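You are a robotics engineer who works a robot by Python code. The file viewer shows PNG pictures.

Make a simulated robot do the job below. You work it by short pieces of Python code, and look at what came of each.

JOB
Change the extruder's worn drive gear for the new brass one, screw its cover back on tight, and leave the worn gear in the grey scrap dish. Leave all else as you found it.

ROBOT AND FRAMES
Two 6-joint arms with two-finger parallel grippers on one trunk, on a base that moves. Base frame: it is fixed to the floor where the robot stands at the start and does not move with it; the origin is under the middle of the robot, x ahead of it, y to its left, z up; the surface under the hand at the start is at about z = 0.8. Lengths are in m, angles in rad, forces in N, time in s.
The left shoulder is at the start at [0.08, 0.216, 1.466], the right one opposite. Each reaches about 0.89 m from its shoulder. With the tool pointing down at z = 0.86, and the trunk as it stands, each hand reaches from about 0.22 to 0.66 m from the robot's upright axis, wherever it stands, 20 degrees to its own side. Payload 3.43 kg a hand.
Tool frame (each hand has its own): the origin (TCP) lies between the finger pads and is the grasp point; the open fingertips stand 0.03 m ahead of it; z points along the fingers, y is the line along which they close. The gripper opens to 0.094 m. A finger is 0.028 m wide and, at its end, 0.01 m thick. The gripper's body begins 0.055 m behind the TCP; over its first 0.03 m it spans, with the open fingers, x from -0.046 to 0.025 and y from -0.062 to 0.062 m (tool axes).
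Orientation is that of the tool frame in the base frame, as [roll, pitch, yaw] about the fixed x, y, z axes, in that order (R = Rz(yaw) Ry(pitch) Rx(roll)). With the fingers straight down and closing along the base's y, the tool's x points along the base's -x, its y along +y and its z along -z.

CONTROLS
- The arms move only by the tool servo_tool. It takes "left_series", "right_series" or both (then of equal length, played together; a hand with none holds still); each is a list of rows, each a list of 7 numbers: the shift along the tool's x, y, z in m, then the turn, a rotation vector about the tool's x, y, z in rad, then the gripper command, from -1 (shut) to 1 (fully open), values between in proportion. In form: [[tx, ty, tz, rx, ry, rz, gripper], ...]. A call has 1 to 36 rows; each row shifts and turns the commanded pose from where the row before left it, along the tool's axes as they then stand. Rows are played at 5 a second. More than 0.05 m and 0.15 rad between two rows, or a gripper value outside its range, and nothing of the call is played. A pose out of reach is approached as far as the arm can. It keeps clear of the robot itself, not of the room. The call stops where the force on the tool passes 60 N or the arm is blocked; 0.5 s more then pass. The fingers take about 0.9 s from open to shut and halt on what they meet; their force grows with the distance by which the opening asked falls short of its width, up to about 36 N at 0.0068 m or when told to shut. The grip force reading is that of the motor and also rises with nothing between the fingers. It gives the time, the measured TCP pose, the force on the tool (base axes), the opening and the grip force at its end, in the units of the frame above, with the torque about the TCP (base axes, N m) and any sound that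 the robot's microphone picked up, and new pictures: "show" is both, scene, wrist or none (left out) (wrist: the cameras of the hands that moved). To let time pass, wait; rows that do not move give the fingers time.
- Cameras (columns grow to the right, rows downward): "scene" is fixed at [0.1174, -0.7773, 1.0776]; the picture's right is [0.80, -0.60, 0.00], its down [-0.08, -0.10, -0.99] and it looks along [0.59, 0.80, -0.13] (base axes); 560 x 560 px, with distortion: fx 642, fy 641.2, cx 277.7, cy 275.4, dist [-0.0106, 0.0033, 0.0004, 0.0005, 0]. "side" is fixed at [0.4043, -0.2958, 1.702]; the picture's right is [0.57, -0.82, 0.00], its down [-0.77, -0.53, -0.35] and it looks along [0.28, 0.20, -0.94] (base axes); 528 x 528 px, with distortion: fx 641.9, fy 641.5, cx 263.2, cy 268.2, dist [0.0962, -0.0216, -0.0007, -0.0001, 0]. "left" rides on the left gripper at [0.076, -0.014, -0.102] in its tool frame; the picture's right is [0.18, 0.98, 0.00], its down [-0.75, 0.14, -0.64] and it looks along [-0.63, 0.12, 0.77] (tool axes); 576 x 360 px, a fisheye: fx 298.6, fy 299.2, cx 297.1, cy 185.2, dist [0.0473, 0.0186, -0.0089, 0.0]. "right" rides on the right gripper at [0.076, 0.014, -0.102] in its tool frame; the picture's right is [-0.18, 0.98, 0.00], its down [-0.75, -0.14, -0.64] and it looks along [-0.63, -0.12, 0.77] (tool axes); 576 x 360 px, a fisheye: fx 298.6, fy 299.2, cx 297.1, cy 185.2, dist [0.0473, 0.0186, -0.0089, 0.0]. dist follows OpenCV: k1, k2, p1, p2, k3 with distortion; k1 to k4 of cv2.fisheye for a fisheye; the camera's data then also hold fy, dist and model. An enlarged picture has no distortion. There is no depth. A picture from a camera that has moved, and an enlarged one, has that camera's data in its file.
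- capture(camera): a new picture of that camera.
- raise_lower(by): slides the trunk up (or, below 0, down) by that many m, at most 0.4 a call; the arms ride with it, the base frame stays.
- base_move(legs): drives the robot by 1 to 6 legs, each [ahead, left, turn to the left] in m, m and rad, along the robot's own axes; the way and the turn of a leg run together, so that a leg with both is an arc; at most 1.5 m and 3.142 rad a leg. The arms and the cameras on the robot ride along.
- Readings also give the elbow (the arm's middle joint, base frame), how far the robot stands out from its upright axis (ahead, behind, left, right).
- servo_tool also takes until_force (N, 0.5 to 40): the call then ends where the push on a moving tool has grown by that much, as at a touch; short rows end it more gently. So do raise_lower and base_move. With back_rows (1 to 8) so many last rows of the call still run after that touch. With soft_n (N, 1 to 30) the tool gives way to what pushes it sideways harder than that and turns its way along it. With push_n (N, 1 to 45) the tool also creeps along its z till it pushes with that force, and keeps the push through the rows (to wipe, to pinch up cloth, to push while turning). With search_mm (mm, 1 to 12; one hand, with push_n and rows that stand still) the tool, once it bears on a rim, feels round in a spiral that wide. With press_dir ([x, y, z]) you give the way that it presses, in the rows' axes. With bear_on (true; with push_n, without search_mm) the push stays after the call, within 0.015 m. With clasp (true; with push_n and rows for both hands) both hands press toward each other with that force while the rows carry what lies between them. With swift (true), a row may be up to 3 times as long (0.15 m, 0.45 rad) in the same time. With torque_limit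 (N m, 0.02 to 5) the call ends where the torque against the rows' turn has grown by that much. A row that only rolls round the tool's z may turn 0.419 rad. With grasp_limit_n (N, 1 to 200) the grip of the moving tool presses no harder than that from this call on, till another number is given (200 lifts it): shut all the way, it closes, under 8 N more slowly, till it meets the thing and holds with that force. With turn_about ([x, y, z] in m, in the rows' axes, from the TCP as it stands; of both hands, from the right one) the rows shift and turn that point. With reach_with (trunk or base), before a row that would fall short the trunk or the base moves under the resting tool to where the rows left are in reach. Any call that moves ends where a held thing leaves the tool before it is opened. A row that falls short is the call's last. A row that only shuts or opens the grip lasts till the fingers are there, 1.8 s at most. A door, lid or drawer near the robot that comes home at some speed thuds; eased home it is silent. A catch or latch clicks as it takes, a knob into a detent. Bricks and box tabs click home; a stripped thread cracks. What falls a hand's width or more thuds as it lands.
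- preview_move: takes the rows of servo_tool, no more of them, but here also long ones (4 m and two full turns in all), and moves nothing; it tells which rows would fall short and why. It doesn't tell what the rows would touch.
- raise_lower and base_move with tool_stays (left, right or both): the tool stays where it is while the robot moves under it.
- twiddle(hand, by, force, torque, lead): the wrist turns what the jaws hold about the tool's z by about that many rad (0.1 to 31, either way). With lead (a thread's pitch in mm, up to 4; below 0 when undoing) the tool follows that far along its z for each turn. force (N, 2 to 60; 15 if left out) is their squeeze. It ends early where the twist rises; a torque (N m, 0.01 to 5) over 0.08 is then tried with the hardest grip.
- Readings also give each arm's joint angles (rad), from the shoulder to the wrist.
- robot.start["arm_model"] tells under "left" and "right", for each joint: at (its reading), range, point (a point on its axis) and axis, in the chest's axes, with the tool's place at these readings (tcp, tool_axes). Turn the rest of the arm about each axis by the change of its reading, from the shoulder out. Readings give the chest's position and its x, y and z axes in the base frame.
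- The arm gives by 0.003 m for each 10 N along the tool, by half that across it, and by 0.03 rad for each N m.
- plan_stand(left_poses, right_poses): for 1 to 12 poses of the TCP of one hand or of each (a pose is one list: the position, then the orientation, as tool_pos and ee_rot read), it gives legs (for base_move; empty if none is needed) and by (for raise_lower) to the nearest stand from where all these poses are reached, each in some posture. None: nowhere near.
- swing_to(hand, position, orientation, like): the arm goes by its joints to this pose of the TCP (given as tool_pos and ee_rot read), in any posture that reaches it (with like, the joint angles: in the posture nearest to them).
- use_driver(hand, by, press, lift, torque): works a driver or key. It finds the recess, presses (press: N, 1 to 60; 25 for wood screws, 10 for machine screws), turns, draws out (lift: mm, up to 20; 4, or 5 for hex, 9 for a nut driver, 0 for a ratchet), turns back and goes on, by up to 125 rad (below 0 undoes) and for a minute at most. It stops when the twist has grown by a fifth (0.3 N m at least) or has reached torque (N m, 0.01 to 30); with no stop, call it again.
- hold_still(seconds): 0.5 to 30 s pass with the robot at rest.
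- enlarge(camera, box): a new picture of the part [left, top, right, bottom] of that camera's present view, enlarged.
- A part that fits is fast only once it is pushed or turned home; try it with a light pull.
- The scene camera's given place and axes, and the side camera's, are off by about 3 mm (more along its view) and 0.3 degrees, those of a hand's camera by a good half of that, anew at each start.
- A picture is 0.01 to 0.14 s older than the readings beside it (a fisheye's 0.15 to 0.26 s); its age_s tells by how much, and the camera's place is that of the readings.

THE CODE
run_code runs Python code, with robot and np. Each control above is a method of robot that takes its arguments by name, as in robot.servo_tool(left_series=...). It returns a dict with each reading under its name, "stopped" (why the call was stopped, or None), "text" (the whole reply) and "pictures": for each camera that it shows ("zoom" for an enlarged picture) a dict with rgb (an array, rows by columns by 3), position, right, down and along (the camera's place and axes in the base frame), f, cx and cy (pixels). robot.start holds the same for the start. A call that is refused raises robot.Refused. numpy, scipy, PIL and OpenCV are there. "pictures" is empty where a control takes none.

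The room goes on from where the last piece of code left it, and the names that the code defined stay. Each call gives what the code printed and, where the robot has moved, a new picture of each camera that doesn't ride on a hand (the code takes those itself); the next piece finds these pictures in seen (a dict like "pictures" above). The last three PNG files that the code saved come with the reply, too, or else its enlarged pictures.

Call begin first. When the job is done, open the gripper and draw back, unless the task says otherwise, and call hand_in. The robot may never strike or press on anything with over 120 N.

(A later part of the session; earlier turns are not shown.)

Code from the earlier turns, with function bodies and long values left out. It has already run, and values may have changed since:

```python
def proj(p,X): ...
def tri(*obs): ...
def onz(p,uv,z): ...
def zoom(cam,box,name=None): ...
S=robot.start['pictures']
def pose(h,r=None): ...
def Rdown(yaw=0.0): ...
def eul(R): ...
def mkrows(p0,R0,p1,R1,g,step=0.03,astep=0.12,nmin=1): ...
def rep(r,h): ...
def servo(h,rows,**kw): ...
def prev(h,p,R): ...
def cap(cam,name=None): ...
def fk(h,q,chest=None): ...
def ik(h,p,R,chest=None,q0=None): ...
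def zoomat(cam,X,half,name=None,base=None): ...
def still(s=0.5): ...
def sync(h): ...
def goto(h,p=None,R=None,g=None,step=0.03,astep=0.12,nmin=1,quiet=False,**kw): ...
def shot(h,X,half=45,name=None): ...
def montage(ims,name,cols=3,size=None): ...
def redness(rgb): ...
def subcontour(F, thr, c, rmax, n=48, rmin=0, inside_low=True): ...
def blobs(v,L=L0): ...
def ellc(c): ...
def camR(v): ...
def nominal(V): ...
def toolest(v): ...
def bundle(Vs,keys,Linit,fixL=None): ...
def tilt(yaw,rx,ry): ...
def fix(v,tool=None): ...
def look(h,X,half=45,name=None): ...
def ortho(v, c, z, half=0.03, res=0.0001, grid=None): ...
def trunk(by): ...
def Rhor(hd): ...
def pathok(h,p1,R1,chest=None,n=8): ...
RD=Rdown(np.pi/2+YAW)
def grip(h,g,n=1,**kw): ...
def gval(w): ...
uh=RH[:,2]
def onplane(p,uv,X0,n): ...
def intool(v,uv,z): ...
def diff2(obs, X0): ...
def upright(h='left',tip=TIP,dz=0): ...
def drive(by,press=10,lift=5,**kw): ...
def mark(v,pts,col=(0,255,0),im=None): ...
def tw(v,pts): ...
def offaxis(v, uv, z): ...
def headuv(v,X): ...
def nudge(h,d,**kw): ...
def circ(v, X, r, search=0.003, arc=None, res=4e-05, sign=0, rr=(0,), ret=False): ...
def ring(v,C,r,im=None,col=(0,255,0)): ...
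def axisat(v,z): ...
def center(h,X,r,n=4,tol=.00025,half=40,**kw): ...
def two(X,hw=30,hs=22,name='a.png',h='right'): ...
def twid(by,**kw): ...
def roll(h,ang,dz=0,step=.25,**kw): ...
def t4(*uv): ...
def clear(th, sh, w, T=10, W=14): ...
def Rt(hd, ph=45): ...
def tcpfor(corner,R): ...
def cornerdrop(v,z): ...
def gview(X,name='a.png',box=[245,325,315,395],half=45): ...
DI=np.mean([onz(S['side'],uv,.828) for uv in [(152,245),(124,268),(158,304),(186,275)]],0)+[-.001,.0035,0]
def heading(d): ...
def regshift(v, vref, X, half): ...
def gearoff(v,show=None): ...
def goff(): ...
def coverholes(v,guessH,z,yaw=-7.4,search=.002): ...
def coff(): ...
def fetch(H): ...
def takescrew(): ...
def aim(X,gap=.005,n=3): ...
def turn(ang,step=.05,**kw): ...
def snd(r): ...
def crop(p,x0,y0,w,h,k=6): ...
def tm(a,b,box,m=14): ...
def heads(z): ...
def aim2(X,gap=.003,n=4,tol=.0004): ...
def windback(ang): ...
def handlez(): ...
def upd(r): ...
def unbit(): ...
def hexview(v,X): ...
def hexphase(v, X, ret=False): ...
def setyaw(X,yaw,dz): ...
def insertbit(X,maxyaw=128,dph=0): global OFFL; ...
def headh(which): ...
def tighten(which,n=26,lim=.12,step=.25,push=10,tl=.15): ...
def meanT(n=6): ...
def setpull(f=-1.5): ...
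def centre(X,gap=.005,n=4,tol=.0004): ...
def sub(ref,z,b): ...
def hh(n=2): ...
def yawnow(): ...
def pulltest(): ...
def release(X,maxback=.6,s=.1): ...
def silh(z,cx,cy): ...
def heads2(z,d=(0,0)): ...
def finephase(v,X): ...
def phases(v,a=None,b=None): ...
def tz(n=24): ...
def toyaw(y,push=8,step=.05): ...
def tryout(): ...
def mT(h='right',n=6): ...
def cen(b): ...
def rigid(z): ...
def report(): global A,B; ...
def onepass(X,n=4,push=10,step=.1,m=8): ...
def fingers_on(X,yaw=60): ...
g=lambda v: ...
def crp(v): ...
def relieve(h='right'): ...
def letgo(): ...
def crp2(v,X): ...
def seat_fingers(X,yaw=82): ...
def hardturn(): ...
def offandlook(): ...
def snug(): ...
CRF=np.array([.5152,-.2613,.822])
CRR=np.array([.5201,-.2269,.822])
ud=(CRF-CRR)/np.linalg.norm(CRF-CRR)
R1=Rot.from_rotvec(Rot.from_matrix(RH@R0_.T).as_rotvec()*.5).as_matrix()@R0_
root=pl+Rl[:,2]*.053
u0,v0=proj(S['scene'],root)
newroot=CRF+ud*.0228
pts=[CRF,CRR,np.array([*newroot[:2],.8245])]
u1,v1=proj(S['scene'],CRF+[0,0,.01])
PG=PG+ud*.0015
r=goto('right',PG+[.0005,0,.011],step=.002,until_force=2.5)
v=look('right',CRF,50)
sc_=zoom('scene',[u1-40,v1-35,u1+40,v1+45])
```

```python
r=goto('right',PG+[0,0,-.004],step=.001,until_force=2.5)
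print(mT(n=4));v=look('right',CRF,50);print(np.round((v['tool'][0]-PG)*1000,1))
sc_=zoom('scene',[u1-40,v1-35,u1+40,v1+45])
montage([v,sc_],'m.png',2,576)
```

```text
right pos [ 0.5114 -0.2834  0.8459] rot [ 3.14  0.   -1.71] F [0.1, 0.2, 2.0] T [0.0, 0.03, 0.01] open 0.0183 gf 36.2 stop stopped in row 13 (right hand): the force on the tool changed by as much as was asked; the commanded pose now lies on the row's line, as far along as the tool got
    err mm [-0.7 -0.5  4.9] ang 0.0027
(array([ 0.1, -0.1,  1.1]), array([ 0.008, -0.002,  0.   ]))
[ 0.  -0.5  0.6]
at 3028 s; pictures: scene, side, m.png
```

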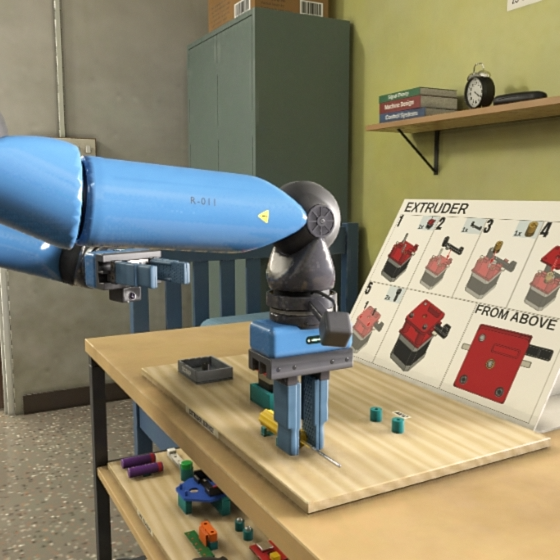

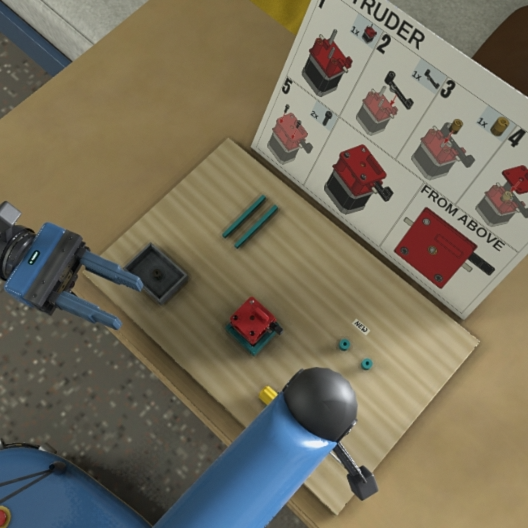

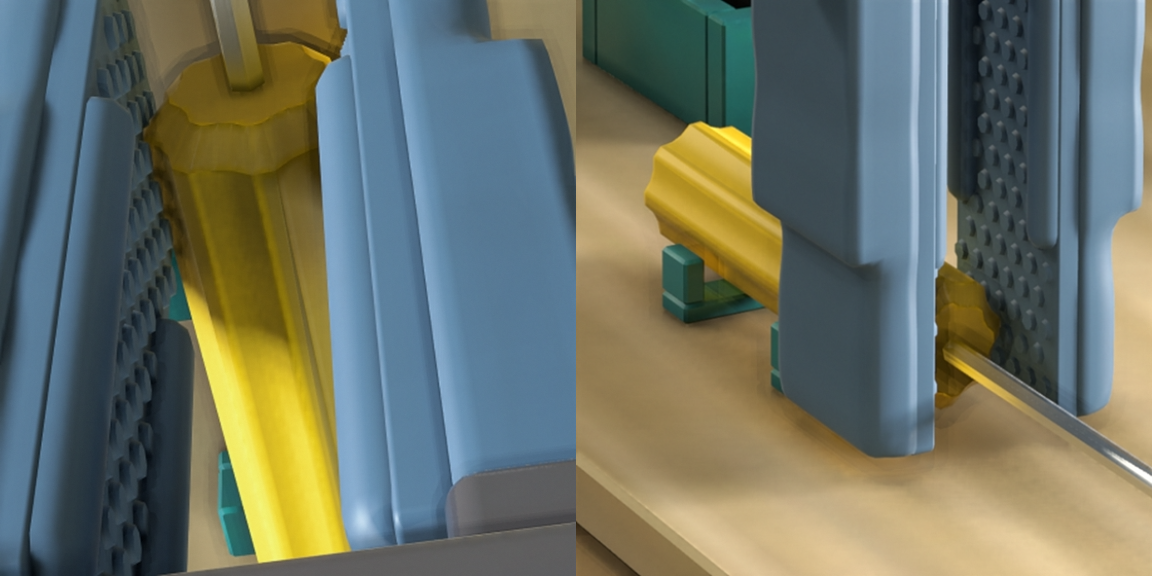

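```python
grip('right',gval(.021),3)
grip('right',gval(.04),3)
r=nudge('right',[0,0,.03],step=.003,until_force=3)
r=nudge('right',[0,0,.06])
still();v=look('right',np.array([*newroot[:2],.8245]),90)
sc_=zoom('scene',[u1-55,v1-45,u1+65,v1+75])
montage([v,sc_],'m.png',2,576)
```

```text
right pos [ 0.5116 -0.2834  0.8463] rot [ 3.138  0.    -1.71 ] F [1.0, 0.2, -0.1] T [0.0, -0.02, -0.03] open 0.0206 gf 0.0 stop None
right pos [ 0.5118 -0.2834  0.846 ] rot [ 3.138  0.    -1.71 ] F [-0.6, 0.6, 1.0] T [0.01, -0.02, -0.02] open 0.0409 gf 0.1 stop None
at 3034 s; pictures: scene, side, m.png
```

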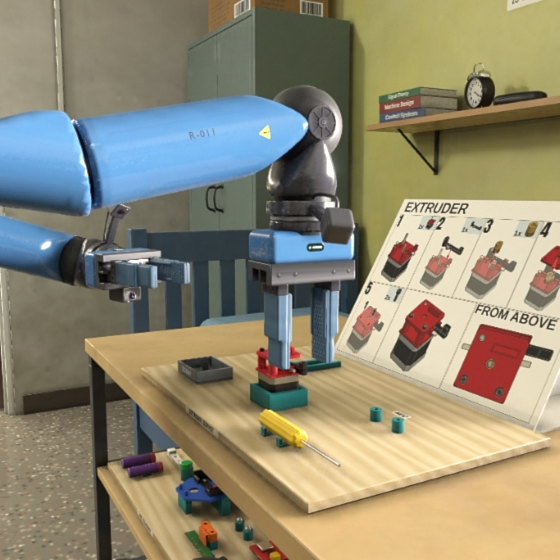

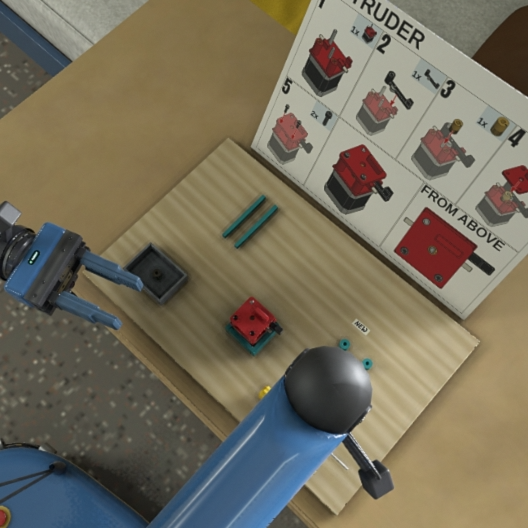

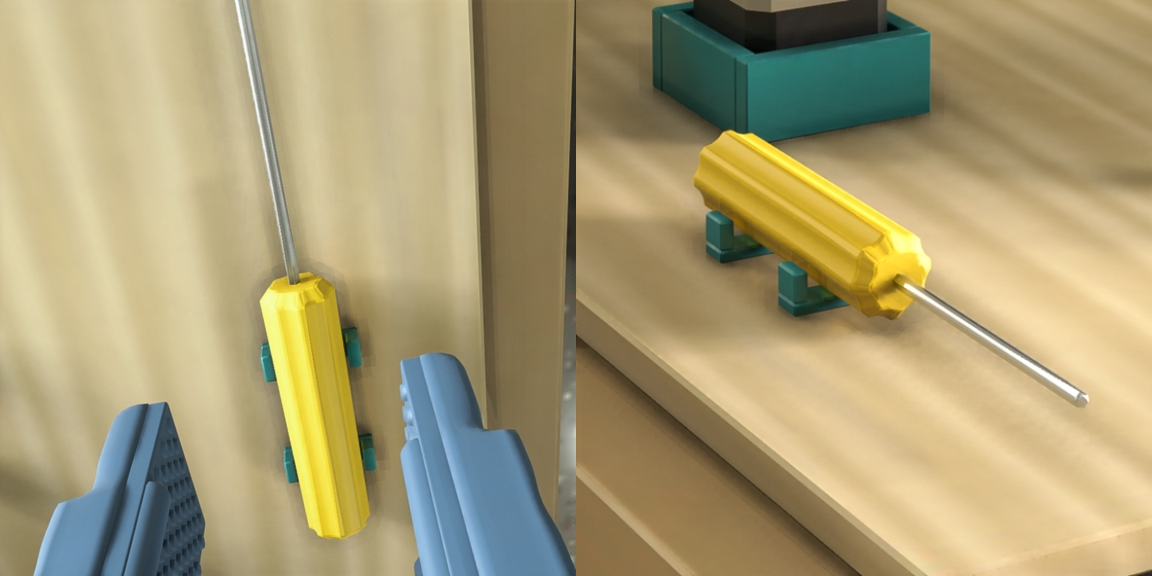

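```python
goto('right',[.50,-.30,.99],g=1,quiet=True)
goto('right',[.475,-.4258,1.018],Rdown(0))
sync('left')
for p_,R_ in (([.50,.03,1.02],R1),([.53,.08,1.02],Rdown(np.radians(100))),([.5191,.1157,1.0086],Rdown(0))):
    t=prev('left',p_,R_)
    if 'every row is in reach' not in t: print(t);break
    goto('left',p_,R_,g=1,step=.02,astep=.1)
r=still(2);rep(r,'left');rep(r,'right')
print(rigid(zoom('scene',[233,330,333,430])))
montage([zoom('side',[110,228,200,318]),zoom('side',[208,280,298,370]),zoom('scene',[233,330,333,430]),look('left',DI,30),zoom('side',[60,120,500,528]),zoom('scene',[130,300,430,500])],'m.png',3,500)
```

```text
right pos [ 0.4763 -0.4252  1.0165] rot [ 3.14  -0.001  3.14 ] F [0.0, 0.3, -0.3] T [-0.02, 0.01, 0.03] open 0.0939 gf 0.1 stop None
    err mm [ 1.3  0.6 -1.5] ang 0.0025
left pos [0.5003 0.0296 1.0209] rot [-3.138 -0.788 -1.398] F [0.2, 0.1, -0.4] T [0.05, -0.01, 0.01] open 0.0936 gf 0.2 stop None
    err mm [ 0.3 -0.4  0.9] ang 0.0037
left pos [0.5294 0.081  1.0191] rot [ 3.139  0.    -1.393] F [0.3, -0.6, 0.5] T [0.02, 0.0, -0.01] open 0.0936 gf 0.0 stop None
    err mm [-0.6  1.  -0.9] ang 0.0042
left pos [0.5195 0.1163 1.0099] rot [-3.14  -0.002  3.138] F [0.4, -0.8, 0.7] T [-0.01, -0.01, 0.01] open 0.0936 gf 0.1 stop None
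    err mm [0.4 0.6 1.3] ang 0.0044
left pos [0.5184 0.1152 1.0093] rot [-3.14  -0.002  3.14 ] F [-0.3, 0.7, 0.4] T [-0.01, 0.03, 0.01] open 0.0936 gf 0.0 stop None
right pos [ 0.4763 -0.4249  1.0165] rot [ 3.14  -0.003 -3.137] F [-0.1, -0.9, 0.1] T [-0.01, 0.02, -0.05] open 0.0939 gf 0.0 stop None
(array([ 5.25, -1.23, -1.02]), np.float64(0.11), [-0.141, -0.086, 0.0, -0.151, -0.069, 0.0])
at 3048 s; pictures: scene, side, m.png
```

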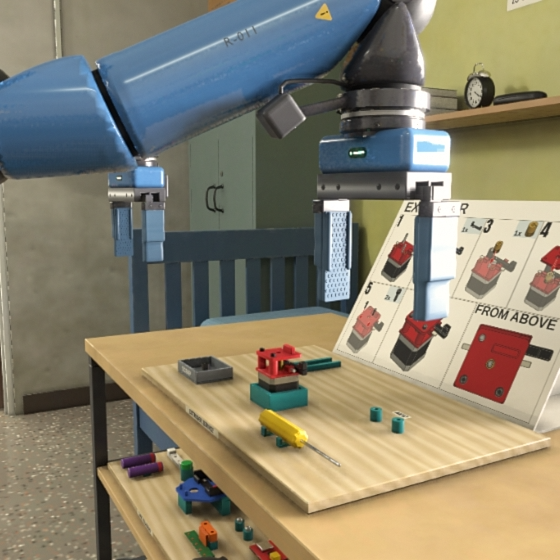

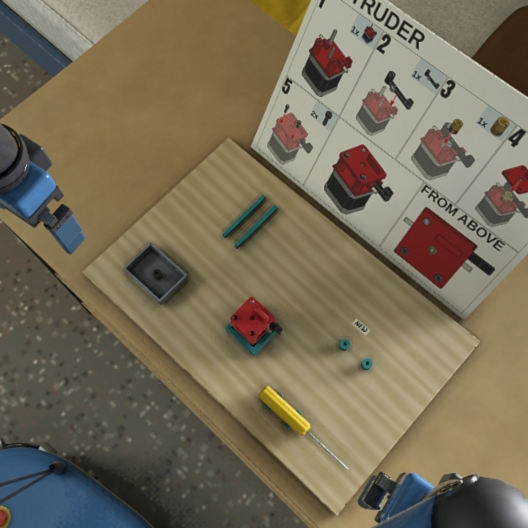

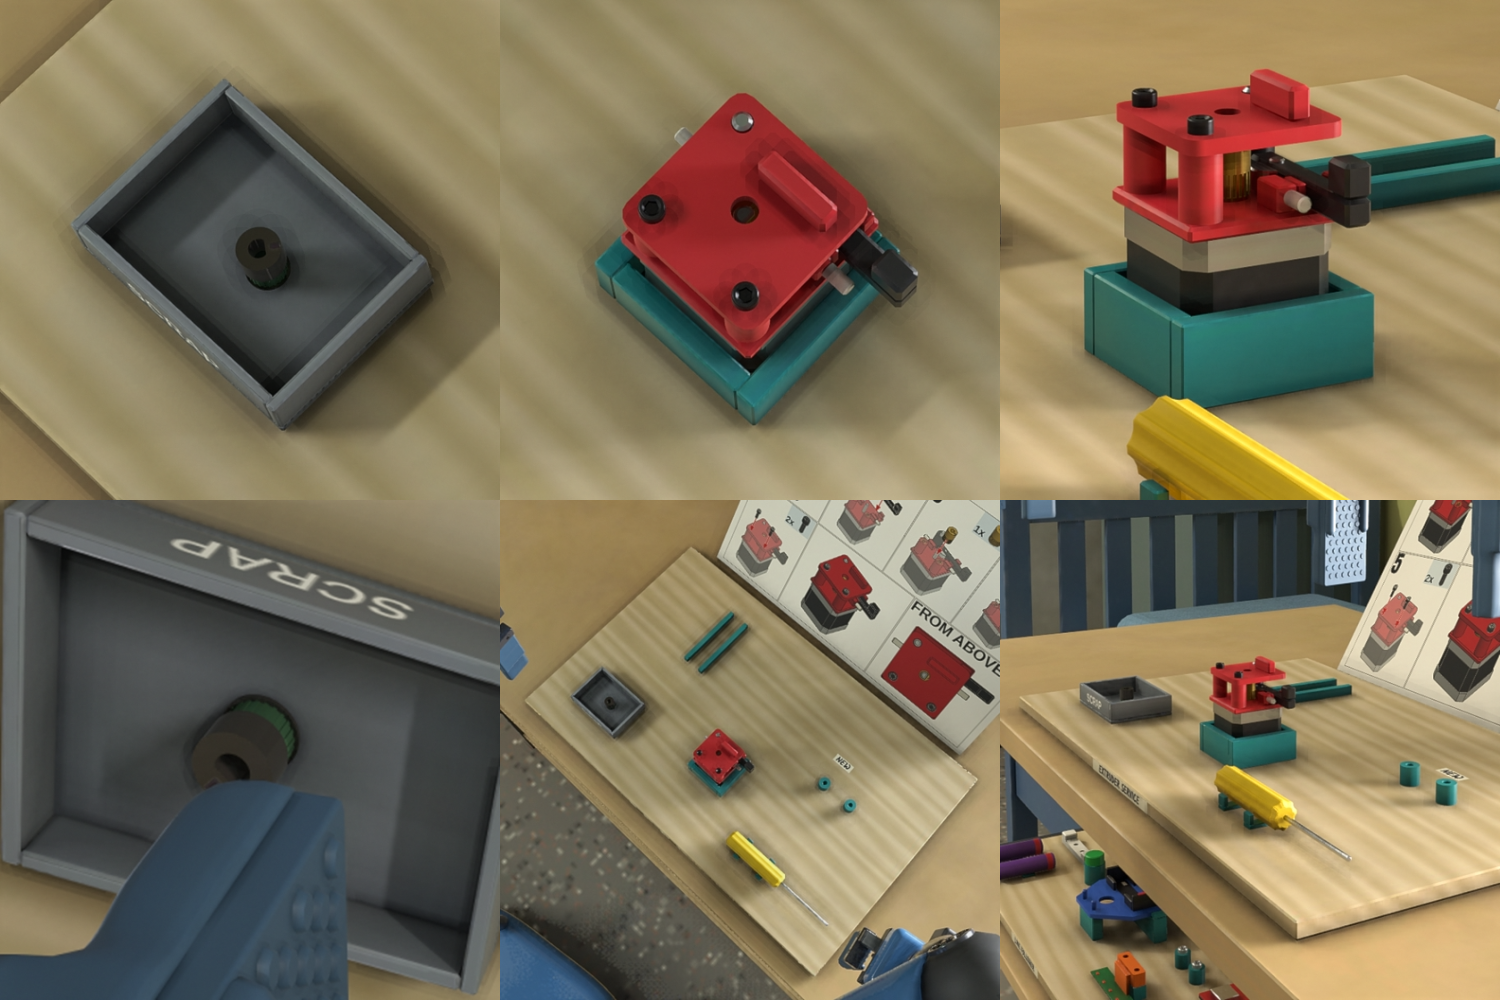

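Request:
hand_in()

```text
Handed in.
```

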